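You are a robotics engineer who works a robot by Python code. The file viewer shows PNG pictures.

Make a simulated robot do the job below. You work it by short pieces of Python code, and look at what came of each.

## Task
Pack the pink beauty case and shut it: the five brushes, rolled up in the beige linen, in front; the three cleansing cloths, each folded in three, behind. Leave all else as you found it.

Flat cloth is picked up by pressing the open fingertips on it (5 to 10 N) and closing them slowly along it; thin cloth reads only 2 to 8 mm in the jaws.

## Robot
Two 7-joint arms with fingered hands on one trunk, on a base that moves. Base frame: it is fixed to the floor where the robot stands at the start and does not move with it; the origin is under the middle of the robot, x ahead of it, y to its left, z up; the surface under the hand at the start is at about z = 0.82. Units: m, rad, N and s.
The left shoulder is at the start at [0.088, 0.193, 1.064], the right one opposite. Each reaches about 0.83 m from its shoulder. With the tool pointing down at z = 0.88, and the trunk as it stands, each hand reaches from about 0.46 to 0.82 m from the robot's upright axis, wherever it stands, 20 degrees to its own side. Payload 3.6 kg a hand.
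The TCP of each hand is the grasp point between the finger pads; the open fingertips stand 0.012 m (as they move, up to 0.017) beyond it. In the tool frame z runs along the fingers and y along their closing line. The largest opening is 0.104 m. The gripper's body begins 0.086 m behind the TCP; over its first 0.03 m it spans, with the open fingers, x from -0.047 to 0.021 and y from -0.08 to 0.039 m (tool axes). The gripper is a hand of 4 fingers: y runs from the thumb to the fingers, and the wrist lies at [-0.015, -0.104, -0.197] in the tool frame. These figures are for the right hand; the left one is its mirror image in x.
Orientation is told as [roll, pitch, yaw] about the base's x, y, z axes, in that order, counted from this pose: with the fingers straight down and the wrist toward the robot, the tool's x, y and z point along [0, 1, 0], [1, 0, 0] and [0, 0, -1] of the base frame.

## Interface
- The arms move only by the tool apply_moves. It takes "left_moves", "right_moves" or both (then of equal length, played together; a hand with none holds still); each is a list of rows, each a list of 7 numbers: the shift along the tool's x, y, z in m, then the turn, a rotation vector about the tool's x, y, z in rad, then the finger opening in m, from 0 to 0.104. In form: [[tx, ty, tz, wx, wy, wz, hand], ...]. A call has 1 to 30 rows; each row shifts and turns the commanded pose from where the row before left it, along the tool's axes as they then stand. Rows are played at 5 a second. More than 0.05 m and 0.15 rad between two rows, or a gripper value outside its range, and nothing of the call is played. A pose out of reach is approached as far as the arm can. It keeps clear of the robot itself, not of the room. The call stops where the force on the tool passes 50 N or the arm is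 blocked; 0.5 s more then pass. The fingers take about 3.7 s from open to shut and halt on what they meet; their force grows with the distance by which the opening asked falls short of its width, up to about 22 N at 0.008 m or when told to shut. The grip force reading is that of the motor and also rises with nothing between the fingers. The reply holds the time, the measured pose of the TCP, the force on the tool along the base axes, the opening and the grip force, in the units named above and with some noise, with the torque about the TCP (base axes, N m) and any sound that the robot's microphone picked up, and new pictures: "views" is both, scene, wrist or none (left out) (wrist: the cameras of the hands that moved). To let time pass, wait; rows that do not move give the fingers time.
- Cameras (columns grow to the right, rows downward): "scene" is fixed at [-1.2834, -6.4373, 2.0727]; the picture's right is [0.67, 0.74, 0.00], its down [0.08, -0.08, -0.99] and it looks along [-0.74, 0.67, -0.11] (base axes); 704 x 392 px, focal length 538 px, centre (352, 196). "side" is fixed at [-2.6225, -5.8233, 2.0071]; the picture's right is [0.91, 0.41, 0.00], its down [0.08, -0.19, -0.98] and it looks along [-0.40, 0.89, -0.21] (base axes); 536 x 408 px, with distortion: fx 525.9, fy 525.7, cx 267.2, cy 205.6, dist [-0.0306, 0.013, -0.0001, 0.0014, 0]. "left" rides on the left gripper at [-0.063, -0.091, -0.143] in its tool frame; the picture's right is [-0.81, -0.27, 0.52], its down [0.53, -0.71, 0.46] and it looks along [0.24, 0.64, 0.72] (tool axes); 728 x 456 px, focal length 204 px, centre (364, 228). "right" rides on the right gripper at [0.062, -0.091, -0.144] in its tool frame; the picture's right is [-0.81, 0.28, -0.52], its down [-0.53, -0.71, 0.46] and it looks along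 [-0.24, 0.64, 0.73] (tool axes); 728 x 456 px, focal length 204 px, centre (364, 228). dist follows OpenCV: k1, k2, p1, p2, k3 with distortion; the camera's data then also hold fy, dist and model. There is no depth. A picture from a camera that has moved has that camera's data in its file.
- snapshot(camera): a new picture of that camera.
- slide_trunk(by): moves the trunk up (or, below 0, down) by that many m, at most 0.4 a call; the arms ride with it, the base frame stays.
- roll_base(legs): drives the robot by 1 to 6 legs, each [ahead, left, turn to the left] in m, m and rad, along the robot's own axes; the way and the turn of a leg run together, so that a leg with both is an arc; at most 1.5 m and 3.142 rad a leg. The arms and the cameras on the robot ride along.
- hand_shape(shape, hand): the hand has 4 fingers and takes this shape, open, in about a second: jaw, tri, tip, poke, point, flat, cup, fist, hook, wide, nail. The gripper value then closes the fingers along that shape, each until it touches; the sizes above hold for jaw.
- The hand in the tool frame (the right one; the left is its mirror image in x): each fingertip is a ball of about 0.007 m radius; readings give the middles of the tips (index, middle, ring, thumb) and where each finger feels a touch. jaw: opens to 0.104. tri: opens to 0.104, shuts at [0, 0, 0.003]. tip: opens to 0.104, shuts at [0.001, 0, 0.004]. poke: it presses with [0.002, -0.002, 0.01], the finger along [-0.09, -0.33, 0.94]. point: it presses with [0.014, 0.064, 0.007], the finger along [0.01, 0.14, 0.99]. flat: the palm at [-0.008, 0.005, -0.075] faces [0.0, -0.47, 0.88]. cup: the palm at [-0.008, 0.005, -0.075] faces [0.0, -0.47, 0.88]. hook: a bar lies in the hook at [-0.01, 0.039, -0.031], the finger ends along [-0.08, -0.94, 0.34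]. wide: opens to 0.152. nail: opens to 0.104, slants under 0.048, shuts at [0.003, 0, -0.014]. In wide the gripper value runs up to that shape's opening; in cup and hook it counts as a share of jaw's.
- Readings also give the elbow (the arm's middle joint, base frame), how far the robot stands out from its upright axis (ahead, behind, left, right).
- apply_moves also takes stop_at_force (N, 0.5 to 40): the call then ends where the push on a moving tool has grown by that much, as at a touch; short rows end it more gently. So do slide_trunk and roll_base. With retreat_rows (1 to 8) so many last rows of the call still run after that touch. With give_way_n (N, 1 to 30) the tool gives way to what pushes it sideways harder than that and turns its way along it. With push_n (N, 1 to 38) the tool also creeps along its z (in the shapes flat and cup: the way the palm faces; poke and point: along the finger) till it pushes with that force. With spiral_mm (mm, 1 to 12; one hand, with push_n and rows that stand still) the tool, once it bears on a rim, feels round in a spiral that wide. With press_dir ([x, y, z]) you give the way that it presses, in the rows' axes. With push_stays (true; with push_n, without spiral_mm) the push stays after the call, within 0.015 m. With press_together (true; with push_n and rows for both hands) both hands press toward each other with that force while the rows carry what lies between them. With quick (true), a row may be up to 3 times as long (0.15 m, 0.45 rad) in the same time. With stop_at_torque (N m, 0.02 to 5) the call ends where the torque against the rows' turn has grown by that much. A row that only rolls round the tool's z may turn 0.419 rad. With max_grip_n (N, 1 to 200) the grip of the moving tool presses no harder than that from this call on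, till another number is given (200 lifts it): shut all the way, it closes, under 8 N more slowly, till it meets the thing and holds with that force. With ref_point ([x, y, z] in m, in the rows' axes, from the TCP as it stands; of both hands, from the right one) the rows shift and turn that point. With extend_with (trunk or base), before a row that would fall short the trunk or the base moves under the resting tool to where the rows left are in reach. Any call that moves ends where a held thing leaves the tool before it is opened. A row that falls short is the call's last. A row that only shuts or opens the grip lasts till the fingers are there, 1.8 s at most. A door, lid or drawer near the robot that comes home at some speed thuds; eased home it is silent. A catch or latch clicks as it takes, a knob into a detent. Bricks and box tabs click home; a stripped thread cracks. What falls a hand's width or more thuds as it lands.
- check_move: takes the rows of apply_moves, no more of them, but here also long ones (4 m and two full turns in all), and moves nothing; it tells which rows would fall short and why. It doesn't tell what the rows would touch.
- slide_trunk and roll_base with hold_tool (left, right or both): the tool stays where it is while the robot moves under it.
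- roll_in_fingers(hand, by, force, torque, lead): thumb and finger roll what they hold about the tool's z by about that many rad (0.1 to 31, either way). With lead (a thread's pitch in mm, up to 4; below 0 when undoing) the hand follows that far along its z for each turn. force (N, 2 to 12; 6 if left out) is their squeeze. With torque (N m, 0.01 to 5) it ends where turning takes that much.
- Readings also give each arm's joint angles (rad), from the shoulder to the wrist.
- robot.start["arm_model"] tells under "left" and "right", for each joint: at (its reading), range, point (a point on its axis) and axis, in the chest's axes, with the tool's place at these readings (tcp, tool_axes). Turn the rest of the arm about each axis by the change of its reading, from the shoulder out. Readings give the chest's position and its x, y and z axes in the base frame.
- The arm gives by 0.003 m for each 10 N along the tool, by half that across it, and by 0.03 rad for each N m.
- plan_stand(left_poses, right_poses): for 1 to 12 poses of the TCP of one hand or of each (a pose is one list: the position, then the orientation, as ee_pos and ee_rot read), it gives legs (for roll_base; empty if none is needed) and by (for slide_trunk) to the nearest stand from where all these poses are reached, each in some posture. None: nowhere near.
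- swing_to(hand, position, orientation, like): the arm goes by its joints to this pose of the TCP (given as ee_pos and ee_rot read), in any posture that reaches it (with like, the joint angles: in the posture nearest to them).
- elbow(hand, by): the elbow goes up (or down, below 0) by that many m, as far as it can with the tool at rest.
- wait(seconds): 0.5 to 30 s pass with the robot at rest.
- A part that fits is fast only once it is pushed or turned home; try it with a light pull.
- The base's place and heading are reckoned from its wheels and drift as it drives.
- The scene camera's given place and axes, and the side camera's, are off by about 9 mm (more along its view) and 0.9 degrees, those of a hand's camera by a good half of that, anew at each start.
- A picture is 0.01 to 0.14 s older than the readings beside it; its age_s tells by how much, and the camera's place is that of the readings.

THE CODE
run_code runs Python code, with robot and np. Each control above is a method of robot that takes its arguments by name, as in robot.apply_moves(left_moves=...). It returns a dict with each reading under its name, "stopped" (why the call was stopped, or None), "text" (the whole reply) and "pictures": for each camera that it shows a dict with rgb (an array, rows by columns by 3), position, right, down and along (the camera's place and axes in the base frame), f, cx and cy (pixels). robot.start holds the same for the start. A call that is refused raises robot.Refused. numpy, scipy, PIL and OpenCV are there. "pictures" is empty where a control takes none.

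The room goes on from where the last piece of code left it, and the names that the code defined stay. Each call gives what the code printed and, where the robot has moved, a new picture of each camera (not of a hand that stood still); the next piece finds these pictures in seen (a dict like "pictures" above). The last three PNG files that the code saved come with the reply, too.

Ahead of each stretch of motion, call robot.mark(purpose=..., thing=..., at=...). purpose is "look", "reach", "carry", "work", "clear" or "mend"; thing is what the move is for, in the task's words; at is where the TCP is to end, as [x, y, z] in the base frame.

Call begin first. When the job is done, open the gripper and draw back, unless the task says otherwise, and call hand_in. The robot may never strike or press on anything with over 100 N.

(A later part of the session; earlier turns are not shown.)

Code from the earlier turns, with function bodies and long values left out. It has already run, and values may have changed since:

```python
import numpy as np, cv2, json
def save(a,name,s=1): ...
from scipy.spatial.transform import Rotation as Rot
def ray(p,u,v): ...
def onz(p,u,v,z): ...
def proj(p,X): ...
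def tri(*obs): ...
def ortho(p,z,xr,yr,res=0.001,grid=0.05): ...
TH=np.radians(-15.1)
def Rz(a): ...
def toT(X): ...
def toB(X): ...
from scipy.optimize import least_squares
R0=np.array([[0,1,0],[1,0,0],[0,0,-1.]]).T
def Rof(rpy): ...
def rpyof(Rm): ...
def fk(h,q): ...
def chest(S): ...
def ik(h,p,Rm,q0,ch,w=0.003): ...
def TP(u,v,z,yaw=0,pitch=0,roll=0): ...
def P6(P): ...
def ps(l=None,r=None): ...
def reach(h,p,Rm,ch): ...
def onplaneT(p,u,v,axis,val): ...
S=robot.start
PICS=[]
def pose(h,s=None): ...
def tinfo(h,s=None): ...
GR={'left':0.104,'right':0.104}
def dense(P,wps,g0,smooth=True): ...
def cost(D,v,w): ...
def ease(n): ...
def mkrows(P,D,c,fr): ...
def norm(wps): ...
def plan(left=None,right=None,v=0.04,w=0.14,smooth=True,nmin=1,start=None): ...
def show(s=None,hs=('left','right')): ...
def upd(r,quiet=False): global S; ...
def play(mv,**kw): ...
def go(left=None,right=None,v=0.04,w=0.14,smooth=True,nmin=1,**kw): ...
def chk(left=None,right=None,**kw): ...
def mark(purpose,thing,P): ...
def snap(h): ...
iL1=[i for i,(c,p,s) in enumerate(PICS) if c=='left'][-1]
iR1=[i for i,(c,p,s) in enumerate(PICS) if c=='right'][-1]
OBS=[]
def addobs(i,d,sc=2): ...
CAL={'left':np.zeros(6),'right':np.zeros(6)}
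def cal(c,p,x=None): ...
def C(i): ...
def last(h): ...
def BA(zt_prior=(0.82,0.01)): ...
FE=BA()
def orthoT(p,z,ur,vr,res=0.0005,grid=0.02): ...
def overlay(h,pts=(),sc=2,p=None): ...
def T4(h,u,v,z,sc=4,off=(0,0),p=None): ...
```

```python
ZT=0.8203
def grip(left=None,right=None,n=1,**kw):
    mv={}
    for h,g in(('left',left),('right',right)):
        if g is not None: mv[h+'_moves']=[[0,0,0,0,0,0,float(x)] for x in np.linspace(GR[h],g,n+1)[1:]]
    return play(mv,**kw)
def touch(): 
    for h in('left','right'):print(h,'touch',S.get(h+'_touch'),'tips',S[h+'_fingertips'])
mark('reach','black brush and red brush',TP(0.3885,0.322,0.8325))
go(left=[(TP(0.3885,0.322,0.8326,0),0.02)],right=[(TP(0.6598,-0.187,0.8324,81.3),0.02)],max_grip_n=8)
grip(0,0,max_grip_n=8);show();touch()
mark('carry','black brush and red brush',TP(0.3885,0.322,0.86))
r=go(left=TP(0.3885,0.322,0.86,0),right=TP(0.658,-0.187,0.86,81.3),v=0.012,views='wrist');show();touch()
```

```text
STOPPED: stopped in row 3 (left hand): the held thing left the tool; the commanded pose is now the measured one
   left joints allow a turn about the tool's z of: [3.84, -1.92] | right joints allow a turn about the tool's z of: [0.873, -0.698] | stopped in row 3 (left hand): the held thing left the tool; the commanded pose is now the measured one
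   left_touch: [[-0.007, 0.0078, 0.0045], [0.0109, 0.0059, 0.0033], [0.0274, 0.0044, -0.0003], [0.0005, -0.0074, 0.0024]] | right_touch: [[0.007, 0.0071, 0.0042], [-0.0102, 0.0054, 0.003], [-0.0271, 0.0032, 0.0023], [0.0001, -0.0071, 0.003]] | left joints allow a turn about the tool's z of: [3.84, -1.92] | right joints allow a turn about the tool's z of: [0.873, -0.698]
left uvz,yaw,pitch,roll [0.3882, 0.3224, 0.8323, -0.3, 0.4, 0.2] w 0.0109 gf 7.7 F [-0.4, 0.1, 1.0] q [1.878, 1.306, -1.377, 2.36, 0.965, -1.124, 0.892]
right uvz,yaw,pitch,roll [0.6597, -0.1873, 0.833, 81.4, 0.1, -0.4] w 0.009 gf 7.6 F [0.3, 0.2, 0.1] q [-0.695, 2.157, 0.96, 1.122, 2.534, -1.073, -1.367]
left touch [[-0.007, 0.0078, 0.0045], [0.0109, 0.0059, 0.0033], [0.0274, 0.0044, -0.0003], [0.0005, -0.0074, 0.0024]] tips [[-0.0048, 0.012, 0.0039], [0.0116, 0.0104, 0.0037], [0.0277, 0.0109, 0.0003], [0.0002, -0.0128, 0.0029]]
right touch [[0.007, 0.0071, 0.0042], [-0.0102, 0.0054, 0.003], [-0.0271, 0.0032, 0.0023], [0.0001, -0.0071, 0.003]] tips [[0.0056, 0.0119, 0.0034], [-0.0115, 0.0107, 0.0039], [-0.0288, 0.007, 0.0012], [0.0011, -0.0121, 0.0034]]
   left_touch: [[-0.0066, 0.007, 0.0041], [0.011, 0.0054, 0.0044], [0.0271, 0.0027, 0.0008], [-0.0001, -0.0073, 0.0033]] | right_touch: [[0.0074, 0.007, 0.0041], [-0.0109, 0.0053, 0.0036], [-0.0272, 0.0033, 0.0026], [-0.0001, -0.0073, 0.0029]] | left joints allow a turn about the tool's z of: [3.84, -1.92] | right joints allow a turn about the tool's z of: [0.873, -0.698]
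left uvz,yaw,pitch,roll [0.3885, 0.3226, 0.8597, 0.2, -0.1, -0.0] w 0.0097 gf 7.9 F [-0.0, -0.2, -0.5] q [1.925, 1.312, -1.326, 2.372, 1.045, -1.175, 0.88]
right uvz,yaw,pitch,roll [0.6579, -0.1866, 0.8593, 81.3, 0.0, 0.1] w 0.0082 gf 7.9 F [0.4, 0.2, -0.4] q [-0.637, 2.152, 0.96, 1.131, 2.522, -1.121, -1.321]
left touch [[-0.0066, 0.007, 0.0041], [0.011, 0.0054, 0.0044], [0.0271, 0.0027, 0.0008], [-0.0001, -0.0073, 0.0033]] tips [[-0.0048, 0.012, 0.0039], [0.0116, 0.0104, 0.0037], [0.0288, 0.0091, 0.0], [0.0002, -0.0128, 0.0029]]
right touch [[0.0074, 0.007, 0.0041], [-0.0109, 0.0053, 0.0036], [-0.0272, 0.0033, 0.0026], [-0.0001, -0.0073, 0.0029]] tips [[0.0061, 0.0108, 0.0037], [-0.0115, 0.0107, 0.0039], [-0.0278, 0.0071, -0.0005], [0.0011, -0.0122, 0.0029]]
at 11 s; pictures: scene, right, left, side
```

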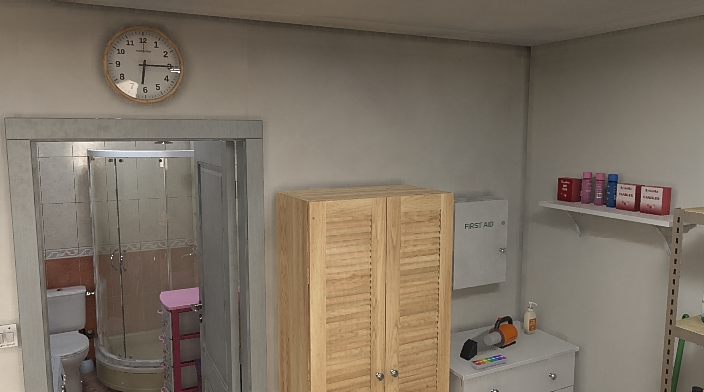

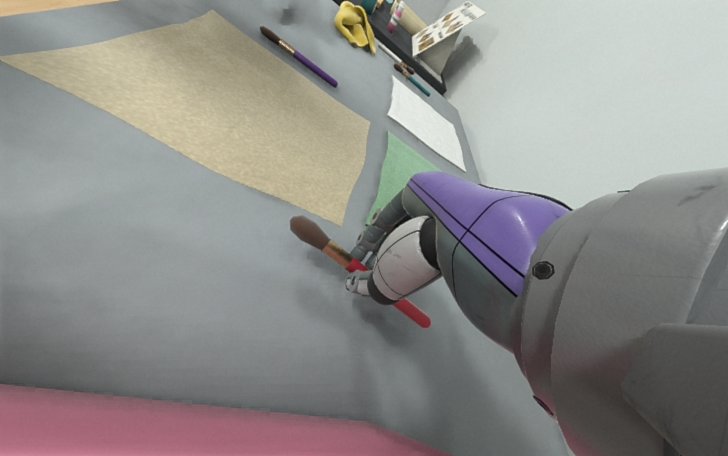

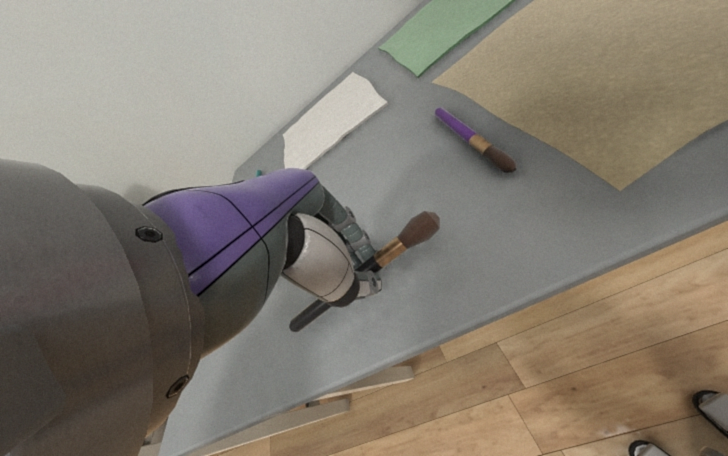

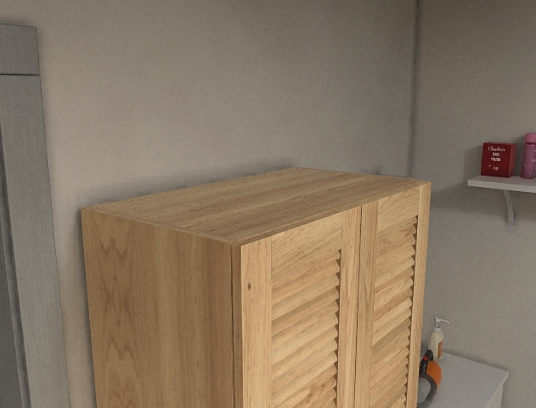

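```python
def intool(h,u,v,z=0.004,p=None):
    p=p or last(h);o,d=ray(p,u,v);P,Rm=pose(h);o=Rm.T@(o-P);d=Rm.T@d;return o+d*(z-o[2])/d[2]
def orthoTool(h,z=0.004,res=0.0003,xr=0.11,yr=0.05):
    p=last(h);P,Rm=pose(h);q=dict(p);M=R0@Rm.T
    q['position']=M@(p['position']-P)
    for k in('right','down','along'):q[k]=M@p[k]
    return ortho(q,-z,(-yr,yr),(-xr,xr),res,0.01)
save(np.vstack([orthoTool('left'),orthoTool('right')]),'a.png',1.5)
```

```text
at 11 s; pictures: a.png
```

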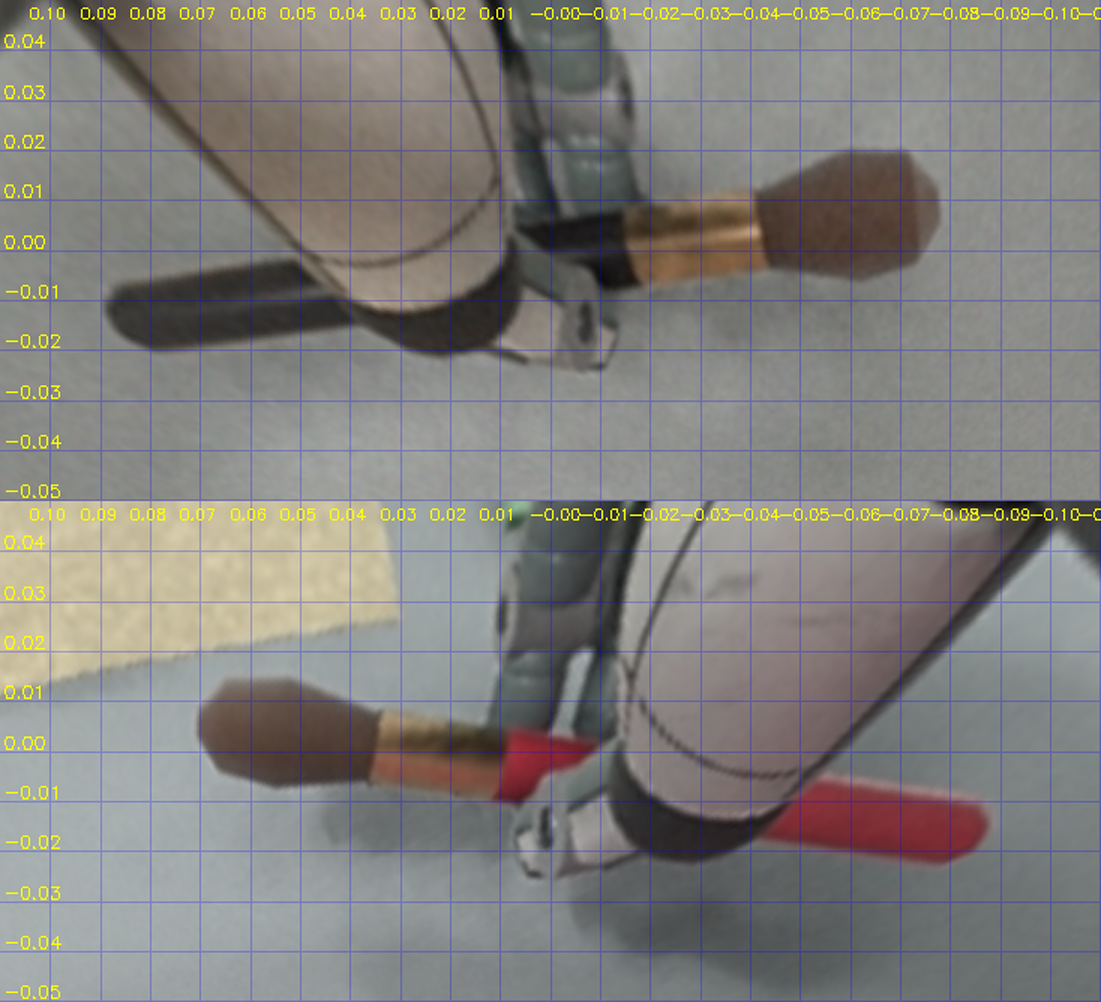

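```python
def TQ(u,v,z,pitch=0,comp=0,yaw=0):
    return toB([u,v,z]), Rz(TH+np.radians(yaw))@Rot.from_euler('y',np.radians(pitch)).as_matrix()@Rz(np.radians(comp))@R0
lw=[TP(0.41,0.24,0.895,-3),TP(0.443,0.04,0.885,-7.2),TP(0.447,-0.002,0.842,-7.2)]
rw=[TP(0.62,-0.19,0.92,70),TQ(0.52,-0.23,0.95,10,20)]
chk(lw,rw)
mark('carry','black brush',TP(0.447,-0.002,0.835))
go(lw,rw);show()
go(left=TP(0.447,-0.002,0.831,-7.2),v=0.003,stop_at_force=2,views='wrist');show();touch()
```

```text
11 rows: every row is in reach
left fingertips at the last pose, as now bent (base frame): [[0.439, -0.128, 0.838], [0.444, -0.113, 0.838], [0.449, -0.096, 0.842], [0.418, -0.114, 0.839]]
right fingertips at the last pose, as now bent (base frame): [[0.451, -0.351, 0.945], [0.453, -0.368, 0.944], [0.451, -0.385, 0.948], [0.429, -0.359, 0.949]]
   left_touch: [[-0.0055, 0.0067, 0.0035], [0.0101, 0.005, 0.0038], [0.0273, 0.0033, 0.0012], [0.0007, -0.0082, 0.0023]] | right_touch: [[0.0059, 0.0066, 0.0052], [-0.0113, 0.0049, 0.0042], [-0.0259, 0.0035, 0.004], [0.0005, -0.0072, 0.0028]] | left joints allow a turn about the tool's z of: [3.491, -1.745] | right joints allow a turn about the tool's z of: [2.793, -2.967]
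left uvz,yaw,pitch,roll [0.4455, -0.0028, 0.842, -7.1, 0.1, 0.1] w 0.0094 gf 8.2 F [-0.4, 0.4, -0.1] q [2.011, 0.169, -1.513, 2.054, 0.799, -1.602, 1.442]
right uvz,yaw,pitch,roll [0.5199, -0.2305, 0.9508, 20.2, 9.4, 3.4] w 0.0074 gf 7.9 F [0.1, -0.1, -0.3] q [0.176, 1.6, 0.744, 2.053, 1.59, -1.375, 0.452]
STOPPED: stopped in row 6 (left hand): the force on the tool changed by as much as was asked; the commanded pose now lies on the row's line, as far along as the tool got
   left_touch: [[-0.0062, 0.0071, 0.0041], [0.011, 0.0047, 0.0042], [0.0272, 0.0044, 0.0011], [0.0011, -0.0083, 0.003]] | right_touch: [[0.0054, 0.0073, 0.0046], [-0.0107, 0.0049, 0.0041], [-0.0274, 0.0031, 0.0046], [-0.0008, -0.0066, 0.0027]] | left joints allow a turn about the tool's z of: [3.491, -1.745] | stopped in row 6 (left hand): the force on the tool changed by as much as was asked; the commanded pose now lies on the row's line, as far along as the tool got
left uvz,yaw,pitch,roll [0.4474, -0.0014, 0.8329, -7.6, 0.1, 0.1] w 0.0086 gf 7.8 F [-0.4, 0.6, 0.9] q [1.993, 0.18, -1.529, 2.049, 0.777, -1.58, 1.429]
right uvz,yaw,pitch,roll [0.5194, -0.2303, 0.9504, 20.3, 9.4, 3.4] w 0.0062 gf 8.3 F [0.5, -0.3, -0.3] q [0.175, 1.599, 0.744, 2.054, 1.59, -1.375, 0.45]
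left touch [[-0.0062, 0.0071, 0.0041], [0.011, 0.0047, 0.0042], [0.0272, 0.0044, 0.0011], [0.0011, -0.0083, 0.003]] tips [[-0.0059, 0.0121, 0.004], [0.0116, 0.0104, 0.0037], [0.0288, 0.0091, 0.0], [0.0002, -0.0128, 0.0029]]
right touch [[0.0054, 0.0073, 0.0046], [-0.0107, 0.0049, 0.0041], [-0.0274, 0.0031, 0.0046], [-0.0008, -0.0066, 0.0027]] tips [[0.0054, 0.0126, 0.0044], [-0.012, 0.0108, 0.0039], [-0.0268, 0.0063, -0.0002], [0.0004, -0.0121, 0.0029]]
at 15 s; pictures: scene, right, left, side
```

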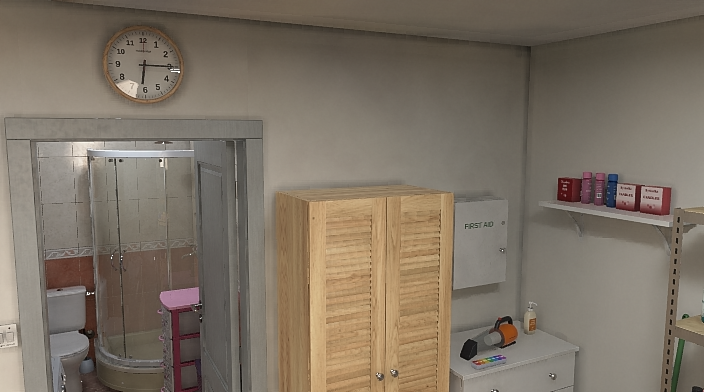

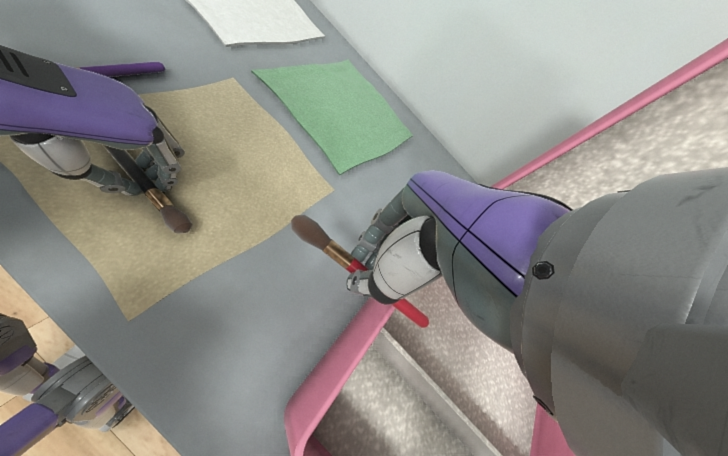

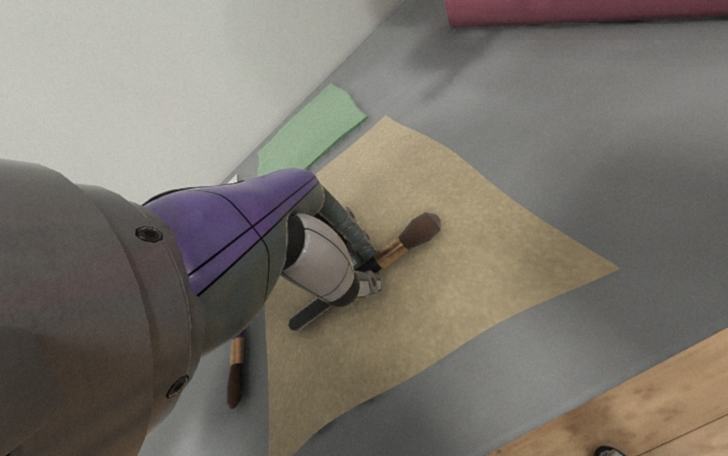

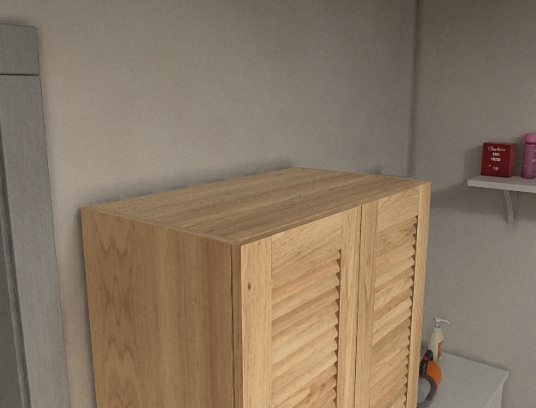

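```python
mark('clear','black brush',TP(0.447,0,0.87))
grip(left=0.026)
go(left=TP(0.447,0.0,0.862,-7.2),v=0.025)
mark('reach','purple brush',TP(0.489,0.166,0.833))
lw=[(TP(0.465,0.09,0.90,-45),0.032),TP(0.487,0.165,0.885,-88),TP(0.487,0.1665,0.85,-90)]
rw=[TQ(0.50,-0.15,0.93,15,14),TQ(0.468,0.0,0.875,25,7.6)]
chk(lw,rw)
go(lw,rw,views='wrist');show();touch()
save(orthoT(last('right'),0.827,(0.33,0.62),(-0.15,0.22),0.0004),'a.png');save(orthoT(last('left'),0.826,(0.33,0.62),(-0.15,0.22),0.0004),'b.png')
```

```text
right_touch: [[0.0059, 0.0068, 0.0041], [-0.0111, 0.0048, 0.0047], [-0.0275, 0.003, 0.0037], [-0.0011, -0.0075, 0.0034]] | left joints allow a turn about the tool's z of: [3.491, -1.745]
   right_touch: [[0.006, 0.0074, 0.0042], [-0.0113, 0.005, 0.0037], [-0.0273, 0.0036, 0.0033], [-0.0009, -0.0063, 0.0028]] | left joints allow a turn about the tool's z of: [3.491, -1.745]
13 rows: every row is in reach
left fingertips at the last pose, as now bent (base frame): [[0.502, 0.016, 0.845], [0.519, 0.011, 0.845], [0.535, 0.006, 0.849], [0.519, 0.054, 0.846]]
right fingertips at the last pose, as now bent (base frame): [[0.462, -0.118, 0.867], [0.458, -0.134, 0.866], [0.454, -0.15, 0.871], [0.44, -0.12, 0.877]]
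   right_touch: [[0.0059, 0.0066, 0.0042], [-0.0106, 0.0061, 0.003], [-0.0277, 0.0033, 0.0041], [-0.0002, -0.0064, 0.0031]] | left joints allow a turn about the tool's z of: [2.094, -2.443] | right joints allow a turn about the tool's z of: [0.698, -2.443]
left uvz,yaw,pitch,roll [0.487, 0.1661, 0.8489, -89.9, -0.4, -0.0] w 0.032 gf 0.1 F [-0.8, -0.0, -0.5] q [1.925, 0.578, -1.253, 1.541, 1.874, -1.339, -0.939]
right uvz,yaw,pitch,roll [0.4678, 0.0005, 0.8751, 8.1, 24.7, 3.3] w 0.009 gf 7.8 F [0.4, -0.2, -0.3] q [-0.316, 2.431, 0.895, 2.087, 1.691, -1.068, 1.388]
left touch None tips [[-0.0054, 0.0233, 0.0042], [0.0101, 0.0228, 0.0042], [0.0282, 0.024, -0.0005], [-0.0001, -0.0243, 0.0029]]
right touch [[0.0059, 0.0066, 0.0042], [-0.0106, 0.0061, 0.003], [-0.0277, 0.0033, 0.0041], [-0.0002, -0.0064, 0.0031]] tips [[0.0054, 0.0126, 0.0044], [-0.0113, 0.0107, 0.0045], [-0.0279, 0.007, -0.0002], [0.0005, -0.0126, 0.0028]]
at 21 s; pictures: scene, right, left, side, a.png, b.png
```

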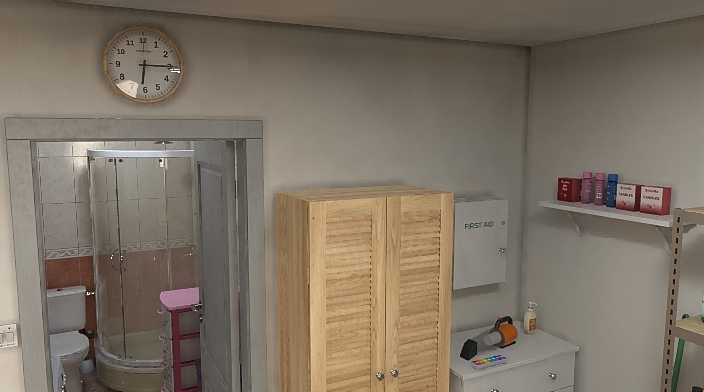

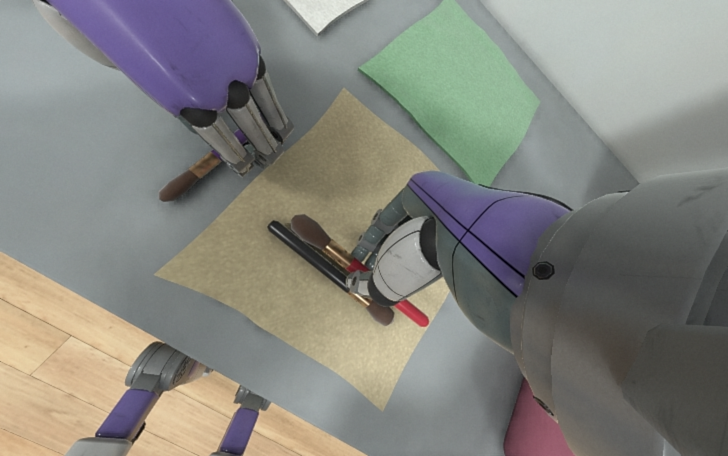

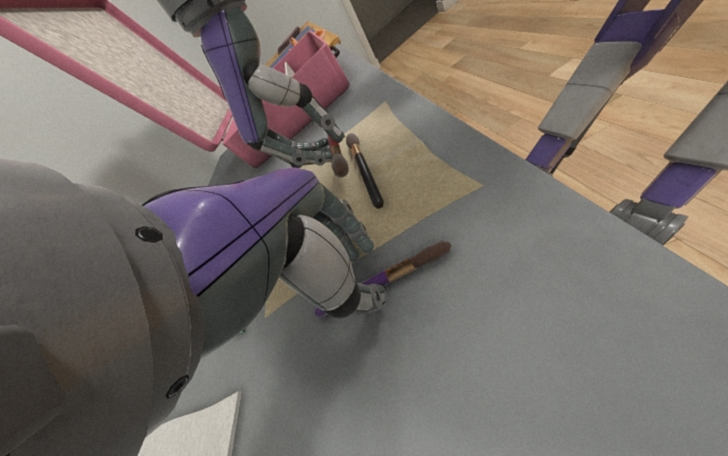

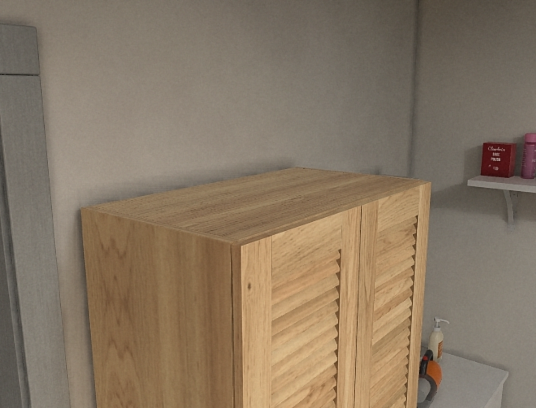

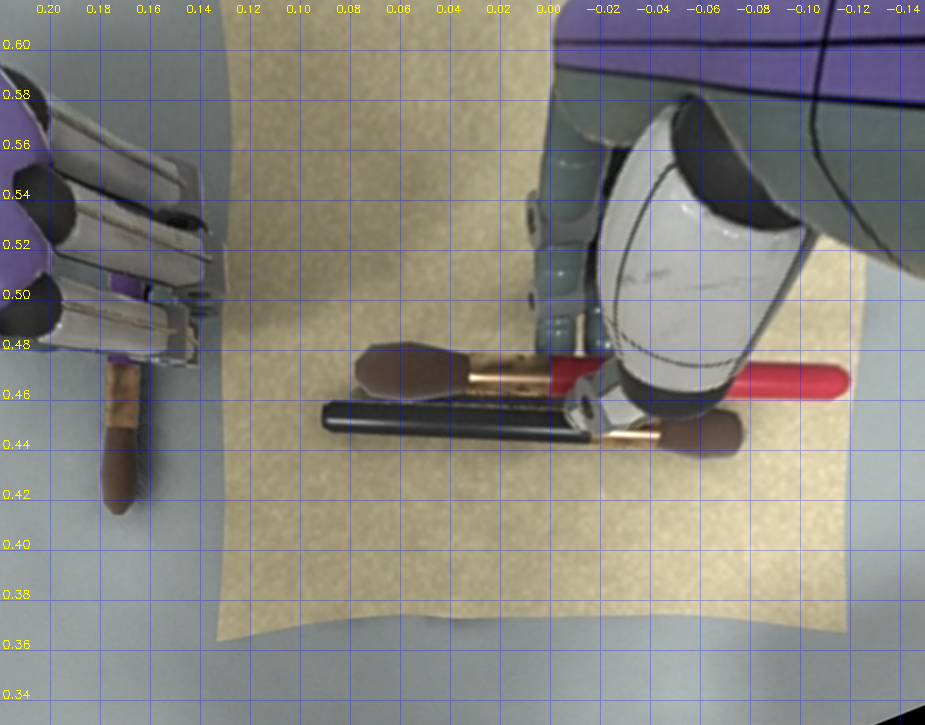

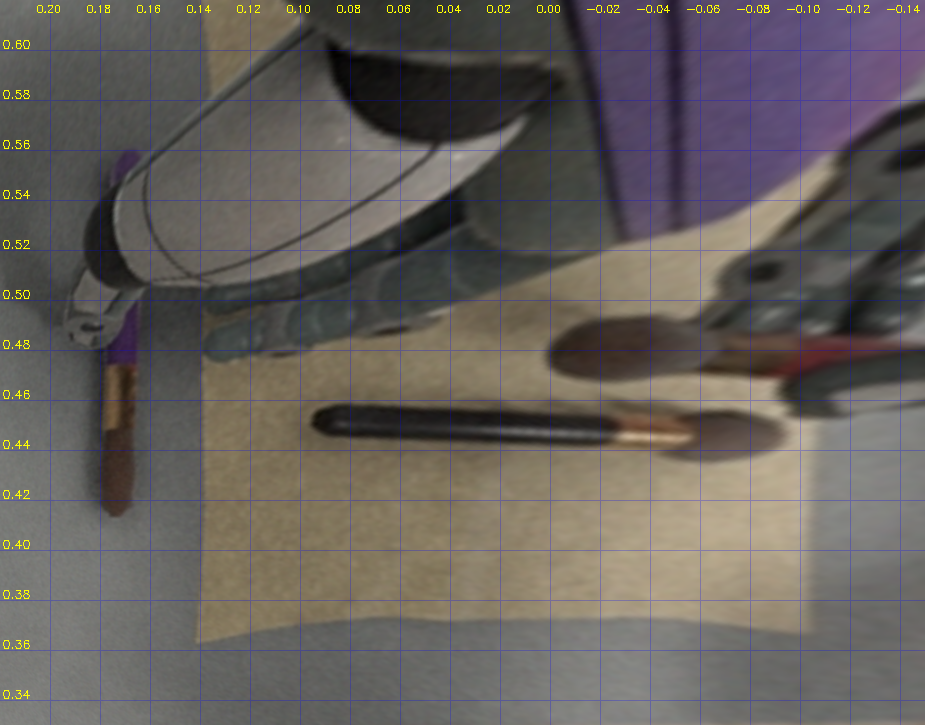

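```python
mark('carry','red brush',TQ(0.468,0.012,0.84))
go(left=TP(0.487,0.169,0.843,-90),right=TQ(0.468,0.012,0.85,25,7),v=0.02)
go(left=[(TP(0.487,0.1695,0.8328,-90),0.028)],right=TQ(0.468,0.012,0.8385,25,7),v=0.004,stop_at_force=3);show();touch()
mark('clear','red brush',TQ(0.468,0.012,0.84))
grip(left=0,right=0.022,max_grip_n=8,views='wrist');show();touch()
```

```text
right_touch: [[0.006, 0.0069, 0.0032], [-0.0105, 0.0055, 0.0025], [-0.0263, 0.0033, 0.0044], [-0.0013, -0.0065, 0.0032]] | left joints allow a turn about the tool's z of: [2.094, -2.269] | right joints allow a turn about the tool's z of: [0.698, -2.443]
STOPPED: stopped in row 5 (right hand): the force on the tool changed by as much as was asked; the commanded pose now lies on the row's line, as far along as the tool got
   right_touch: [[0.0057, 0.0058, 0.0042], [-0.0095, 0.0049, 0.003], [-0.0273, 0.0034, 0.0042], [-0.0015, -0.0079, 0.0049]] | left joints allow a turn about the tool's z of: [2.094, -2.269] | right joints allow a turn about the tool's z of: [0.524, -2.443] | stopped in row 5 (right hand): the force on the tool changed by as much as was asked; the commanded pose now lies on the row's line, as far along as the tool got
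left uvz,yaw,pitch,roll [0.4871, 0.1698, 0.833, -89.8, 0.3, -0.2] w 0.0289 gf 0.1 F [-0.1, -0.0, -0.1] q [1.899, 0.578, -1.267, 1.529, 1.852, -1.326, -0.958]
right uvz,yaw,pitch,roll [0.4682, 0.0123, 0.8402, 7.7, 24.8, 3.4] w 0.0094 gf 8.3 F [0.1, -0.2, 1.3] q [-0.471, 2.445, 0.958, 2.073, 1.564, -1.075, 1.471]
left touch None tips [[-0.0056, 0.0209, 0.0044], [0.0107, 0.0209, 0.0041], [0.0287, 0.0222, 0.0007], [-0.0003, -0.0216, 0.0032]]
right touch [[0.0057, 0.0058, 0.0042], [-0.0095, 0.0049, 0.003], [-0.0273, 0.0034, 0.0042], [-0.0015, -0.0079, 0.0049]] tips [[0.0063, 0.0119, 0.0039], [-0.0113, 0.0107, 0.0045], [-0.0279, 0.007, -0.0002], [0.0005, -0.013, 0.0029]]
   left_touch: [[-0.0061, 0.0037, 0.0041], [0.0092, 0.0031, 0.0041], [0.0269, 0.0011, 0.004], [-0.0012, -0.0087, 0.0044]] | left joints allow a turn about the tool's z of: [2.094, -2.269] | right joints allow a turn about the tool's z of: [0.524, -2.443]
left uvz,yaw,pitch,roll [0.4872, 0.1698, 0.8334, -89.8, 0.3, -0.1] w 0.0074 gf 8.6 F [-0.2, -0.1, 0.4] q [1.899, 0.578, -1.265, 1.531, 1.852, -1.326, -0.958]
right uvz,yaw,pitch,roll [0.4682, 0.0122, 0.84, 7.7, 24.8, 3.4] w 0.0199 gf 0.1 F [-0.1, 0.1, 0.2] q [-0.471, 2.443, 0.958, 2.073, 1.562, -1.073, 1.473]
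left touch [[-0.0061, 0.0037, 0.0041], [0.0092, 0.0031, 0.0041], [0.0269, 0.0011, 0.004], [-0.0012, -0.0087, 0.0044]] tips [[-0.0058, 0.0091, 0.005], [0.0108, 0.0087, 0.0043], [0.0273, 0.0051, 0.0002], [-0.0021, -0.0138, 0.0032]]
right touch None tips [[0.0062, 0.0177, 0.0036], [-0.0109, 0.018, 0.0043], [-0.0279, 0.0191, 0.0007], [0.0002, -0.0194, 0.0034]]
at 25 s; pictures: scene, right, left, side
```

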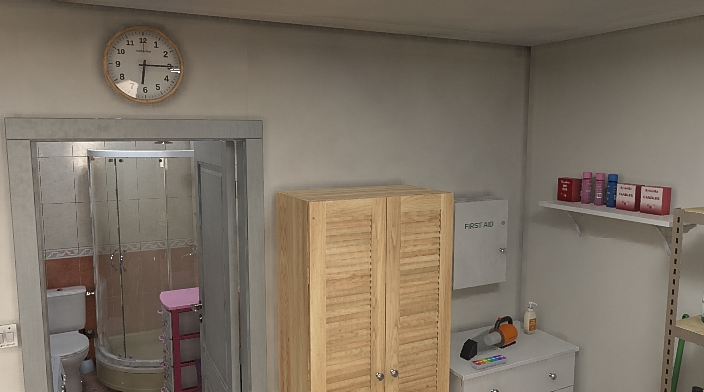

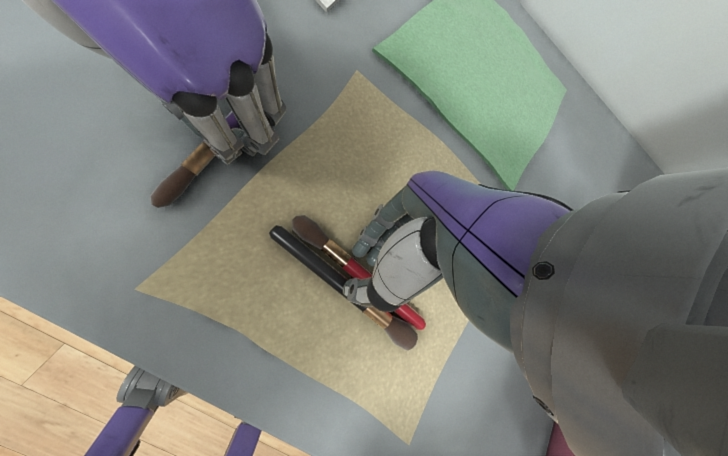

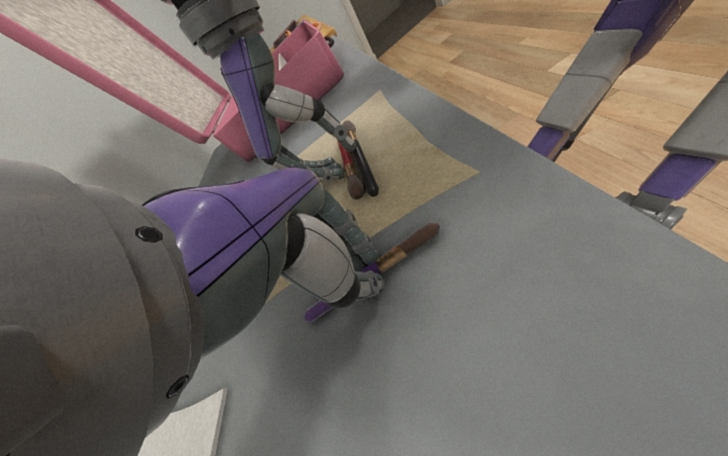

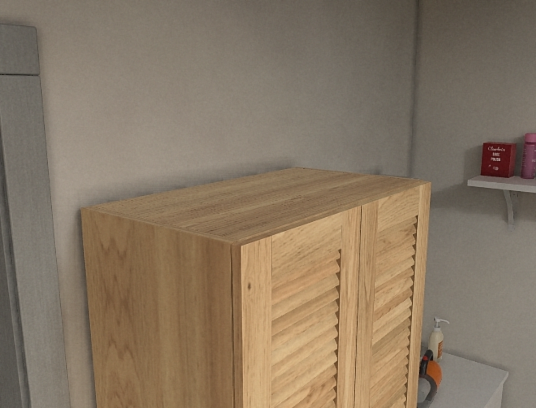

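```python
mark('carry','purple brush',TQ(0.483,0.003,0.87))
go(left=TP(0.487,0.17,0.858,-90),right=TQ(0.472,0.010,0.866,25,7),v=0.02)
lw=[TP(0.488,0.16,0.885,-75),TQ(0.487,0.07,0.89,15,-30),TQ(0.484,0.003,0.868,25,-7)]
rw=[(TQ(0.485,-0.10,0.92,18,15),0.028),(TP(0.52,-0.20,0.97,35),0.032)]
chk(lw,rw)
go(lw,rw,views='wrist');show();touch()
save(orthoT(last('right'),0.827,(0.33,0.62),(-0.15,0.22),0.0004),'a.png');save(orthoT(last('left'),0.827,(0.33,0.62),(-0.15,0.22),0.0004),'b.png');save(orthoTool('left'),'c.png')
```

```text
left_touch: [[-0.0063, 0.0043, 0.0046], [0.0099, 0.0035, 0.0056], [0.0268, 0.001, 0.0039], [-0.0013, -0.0078, 0.0042]] | left joints allow a turn about the tool's z of: [2.094, -2.443] | right joints allow a turn about the tool's z of: [0.698, -2.443]
13 rows: every row is in reach
left fingertips at the last pose, as now bent (base frame): [[0.472, -0.131, 0.862], [0.478, -0.116, 0.861], [0.483, -0.099, 0.865], [0.455, -0.119, 0.872]]
right fingertips at the last pose, as now bent (base frame): [[0.465, -0.317, 0.967], [0.471, -0.333, 0.967], [0.478, -0.349, 0.971], [0.432, -0.335, 0.968]]
   left_touch: [[-0.0066, 0.0033, 0.0037], [0.0115, 0.0034, 0.0048], [0.0264, 0.0012, 0.0049], [-0.0012, -0.0082, 0.0046]] | left joints allow a turn about the tool's z of: [1.92, -1.222] | right joints allow a turn about the tool's z of: [2.793, -3.142]
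left uvz,yaw,pitch,roll [0.4834, 0.0033, 0.8684, -8.2, 24.5, -3.6] w 0.007 gf 8.2 F [-0.5, 0.3, 0.0] q [2.185, 0.082, -1.506, 1.527, 1.417, -1.482, 1.072]
right uvz,yaw,pitch,roll [0.5201, -0.2001, 0.9711, 34.7, 0.3, 0.0] w 0.0296 gf 0.0 F [0.1, 0.5, -0.1] q [-0.026, 1.571, 0.997, 2.126, 1.618, -1.258, 0.246]
left touch [[-0.0066, 0.0033, 0.0037], [0.0115, 0.0034, 0.0048], [0.0264, 0.0012, 0.0049], [-0.0012, -0.0082, 0.0046]] tips [[-0.0058, 0.0091, 0.005], [0.0108, 0.0087, 0.0043], [0.0281, 0.0044, 0.0003], [-0.001, -0.0129, 0.0033]]
right touch None tips [[0.0059, 0.0229, 0.004], [-0.0107, 0.0221, 0.0042], [-0.0274, 0.0225, -0.0008], [-0.0007, -0.0235, 0.0026]]
at 29 s; pictures: scene, right, left, side, a.png, b.png, c.png
```

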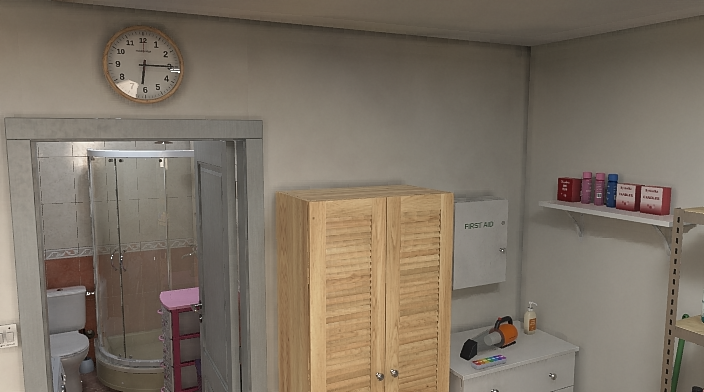

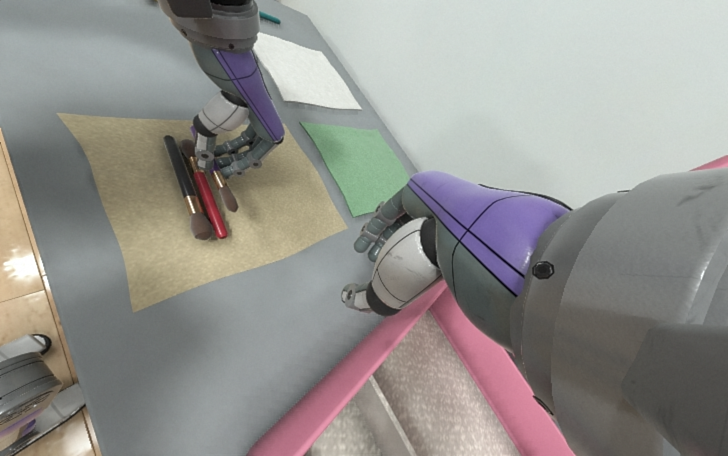

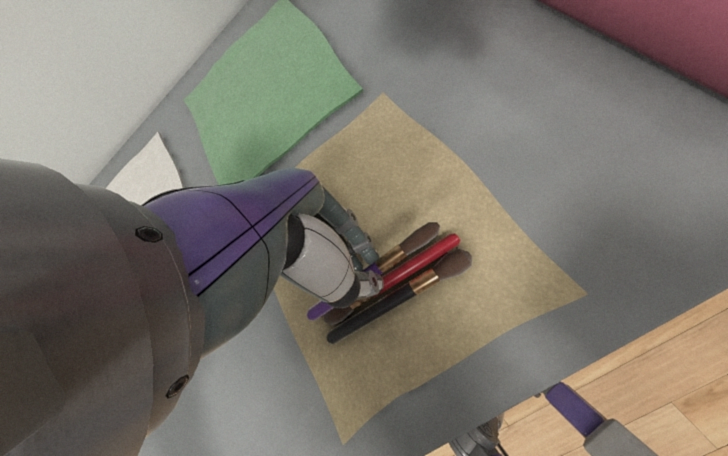

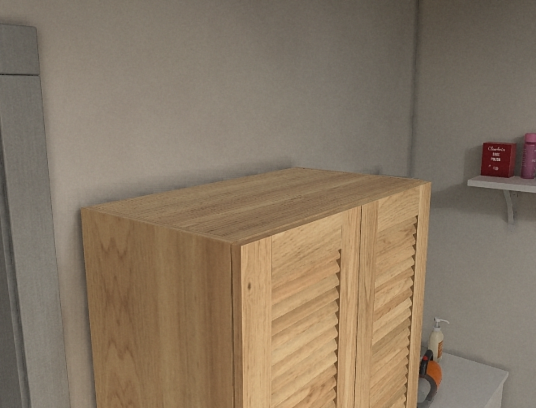

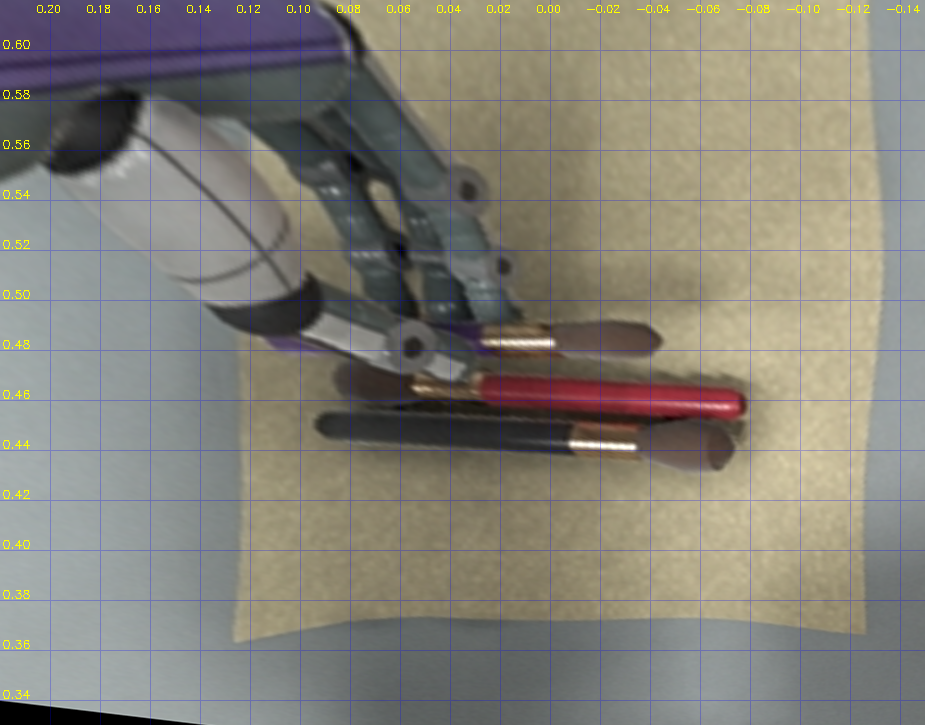

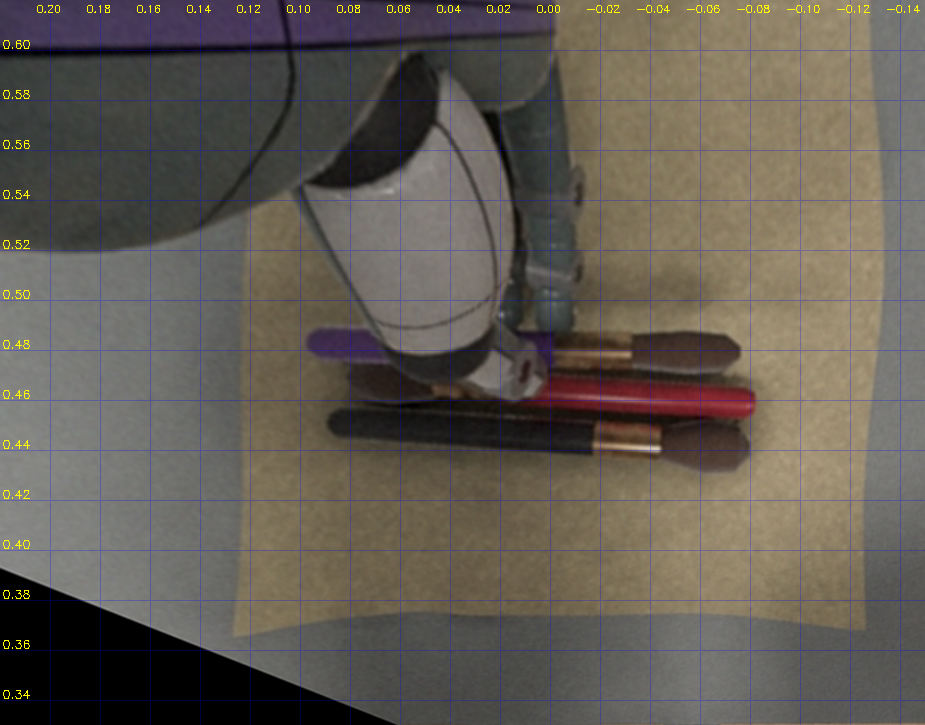

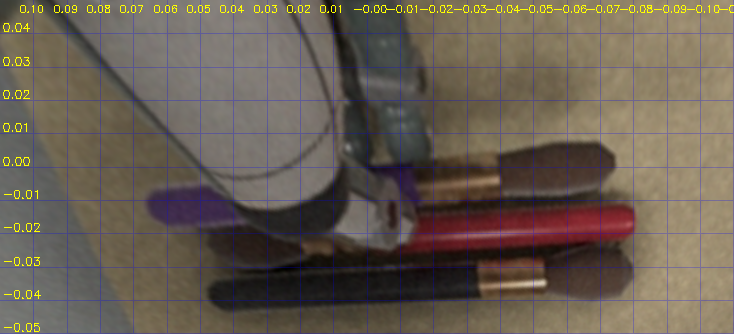

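```python
mark('carry','purple brush',TQ(0.484,0.005,0.84))
go(left=TQ(0.484,0.005,0.849,25,-8.7),v=0.015)
go(left=TQ(0.484,0.005,0.8385,25,-8.7),v=0.004,stop_at_force=2);show(hs=['left'])
mark('clear','purple brush',TQ(0.488,0.005,0.866))
grip(left=0.021)
go(left=TQ(0.488,0.005,0.866,25,-8.7),v=0.02,views='wrist');show(hs=['left'])
save(orthoT(last('left'),0.827,(0.33,0.62),(-0.15,0.22),0.0004),'b.png')
for i,(c,p,s) in enumerate(PICS):print(i,c,s['time_s'],tinfo(c,s))
```

```text
left_touch: [[-0.0065, 0.0037, 0.0045], [0.0105, 0.0035, 0.0035], [0.0274, 0.001, 0.0037], [0.0, -0.0086, 0.0037]] | left joints allow a turn about the tool's z of: [1.745, -1.222]
   left_touch: [[-0.0055, 0.0041, 0.004], [0.0113, 0.0033, 0.0043], [0.0273, 0.0017, 0.0051], [-0.0002, -0.009, 0.0053]] | left joints allow a turn about the tool's z of: [1.745, -1.222]
left uvz,yaw,pitch,roll [0.4843, 0.0043, 0.8391, -9.7, 24.7, -4.0] w 0.0086 gf 7.8 F [-0.4, 0.2, 0.4] q [2.143, 0.089, -1.55, 1.522, 1.388, -1.424, 1.047]
   left joints allow a turn about the tool's z of: [1.745, -1.222]
   left joints allow a turn about the tool's z of: [1.745, -1.222]
left uvz,yaw,pitch,roll [0.4871, 0.0048, 0.8659, -9.8, 24.7, -4.1] w 0.0226 gf 0.1 F [-0.3, 0.4, -0.3] q [2.18, 0.084, -1.51, 1.506, 1.424, -1.466, 1.03]
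0 left 0.0 [ 0.4324  0.1045  1.2714 15.1     0.     -0.1   ]
1 right 0.0 [ 0.456  -0.3816  1.2033 15.     -0.1    -0.4   ]
2 right 2.5 [ 0.5803 -0.2198  1.0797 54.8     0.2     0.1   ]
3 left 2.5 [ 0.4098  0.3305  1.07    2.9    -0.2     0.    ]
4 right 4.8 [ 0.6586 -0.1899  0.8466 81.4    -0.1     0.1   ]
5 left 4.8 [ 0.3861  0.3215  0.8471  0.2    -0.1    -0.    ]
6 right 10.8 [ 0.6579 -0.1866  0.8593 81.3     0.      0.1   ]
7 left 10.8 [ 0.3885  0.3226  0.8597  0.2    -0.1    -0.    ]
8 left 15.4 [ 4.474e-01 -1.400e-03  8.329e-01 -7.600e+00  1.000e-01  1.000e-01]
9 right 20.8 [4.678e-01 5.000e-04 8.751e-01 8.100e+00 2.470e+01 3.300e+00]
10 left 20.8 [  0.487    0.1661   0.8489 -89.9     -0.4     -0.    ]
11 right 25.2 [4.682e-01 1.220e-02 8.400e-01 7.700e+00 2.480e+01 3.400e+00]
12 left 25.2 [  0.4872   0.1698   0.8334 -89.8      0.3     -0.1   ]
13 right 29.2 [ 0.5201 -0.2001  0.9711 34.7     0.3     0.    ]
14 left 29.2 [ 4.834e-01  3.300e-03  8.684e-01 -8.200e+00  2.450e+01 -3.600e+00]
15 left 33.8 [ 4.871e-01  4.800e-03  8.659e-01 -9.800e+00  2.470e+01 -4.100e+00]
at 34 s; pictures: scene, left, side, b.png
```

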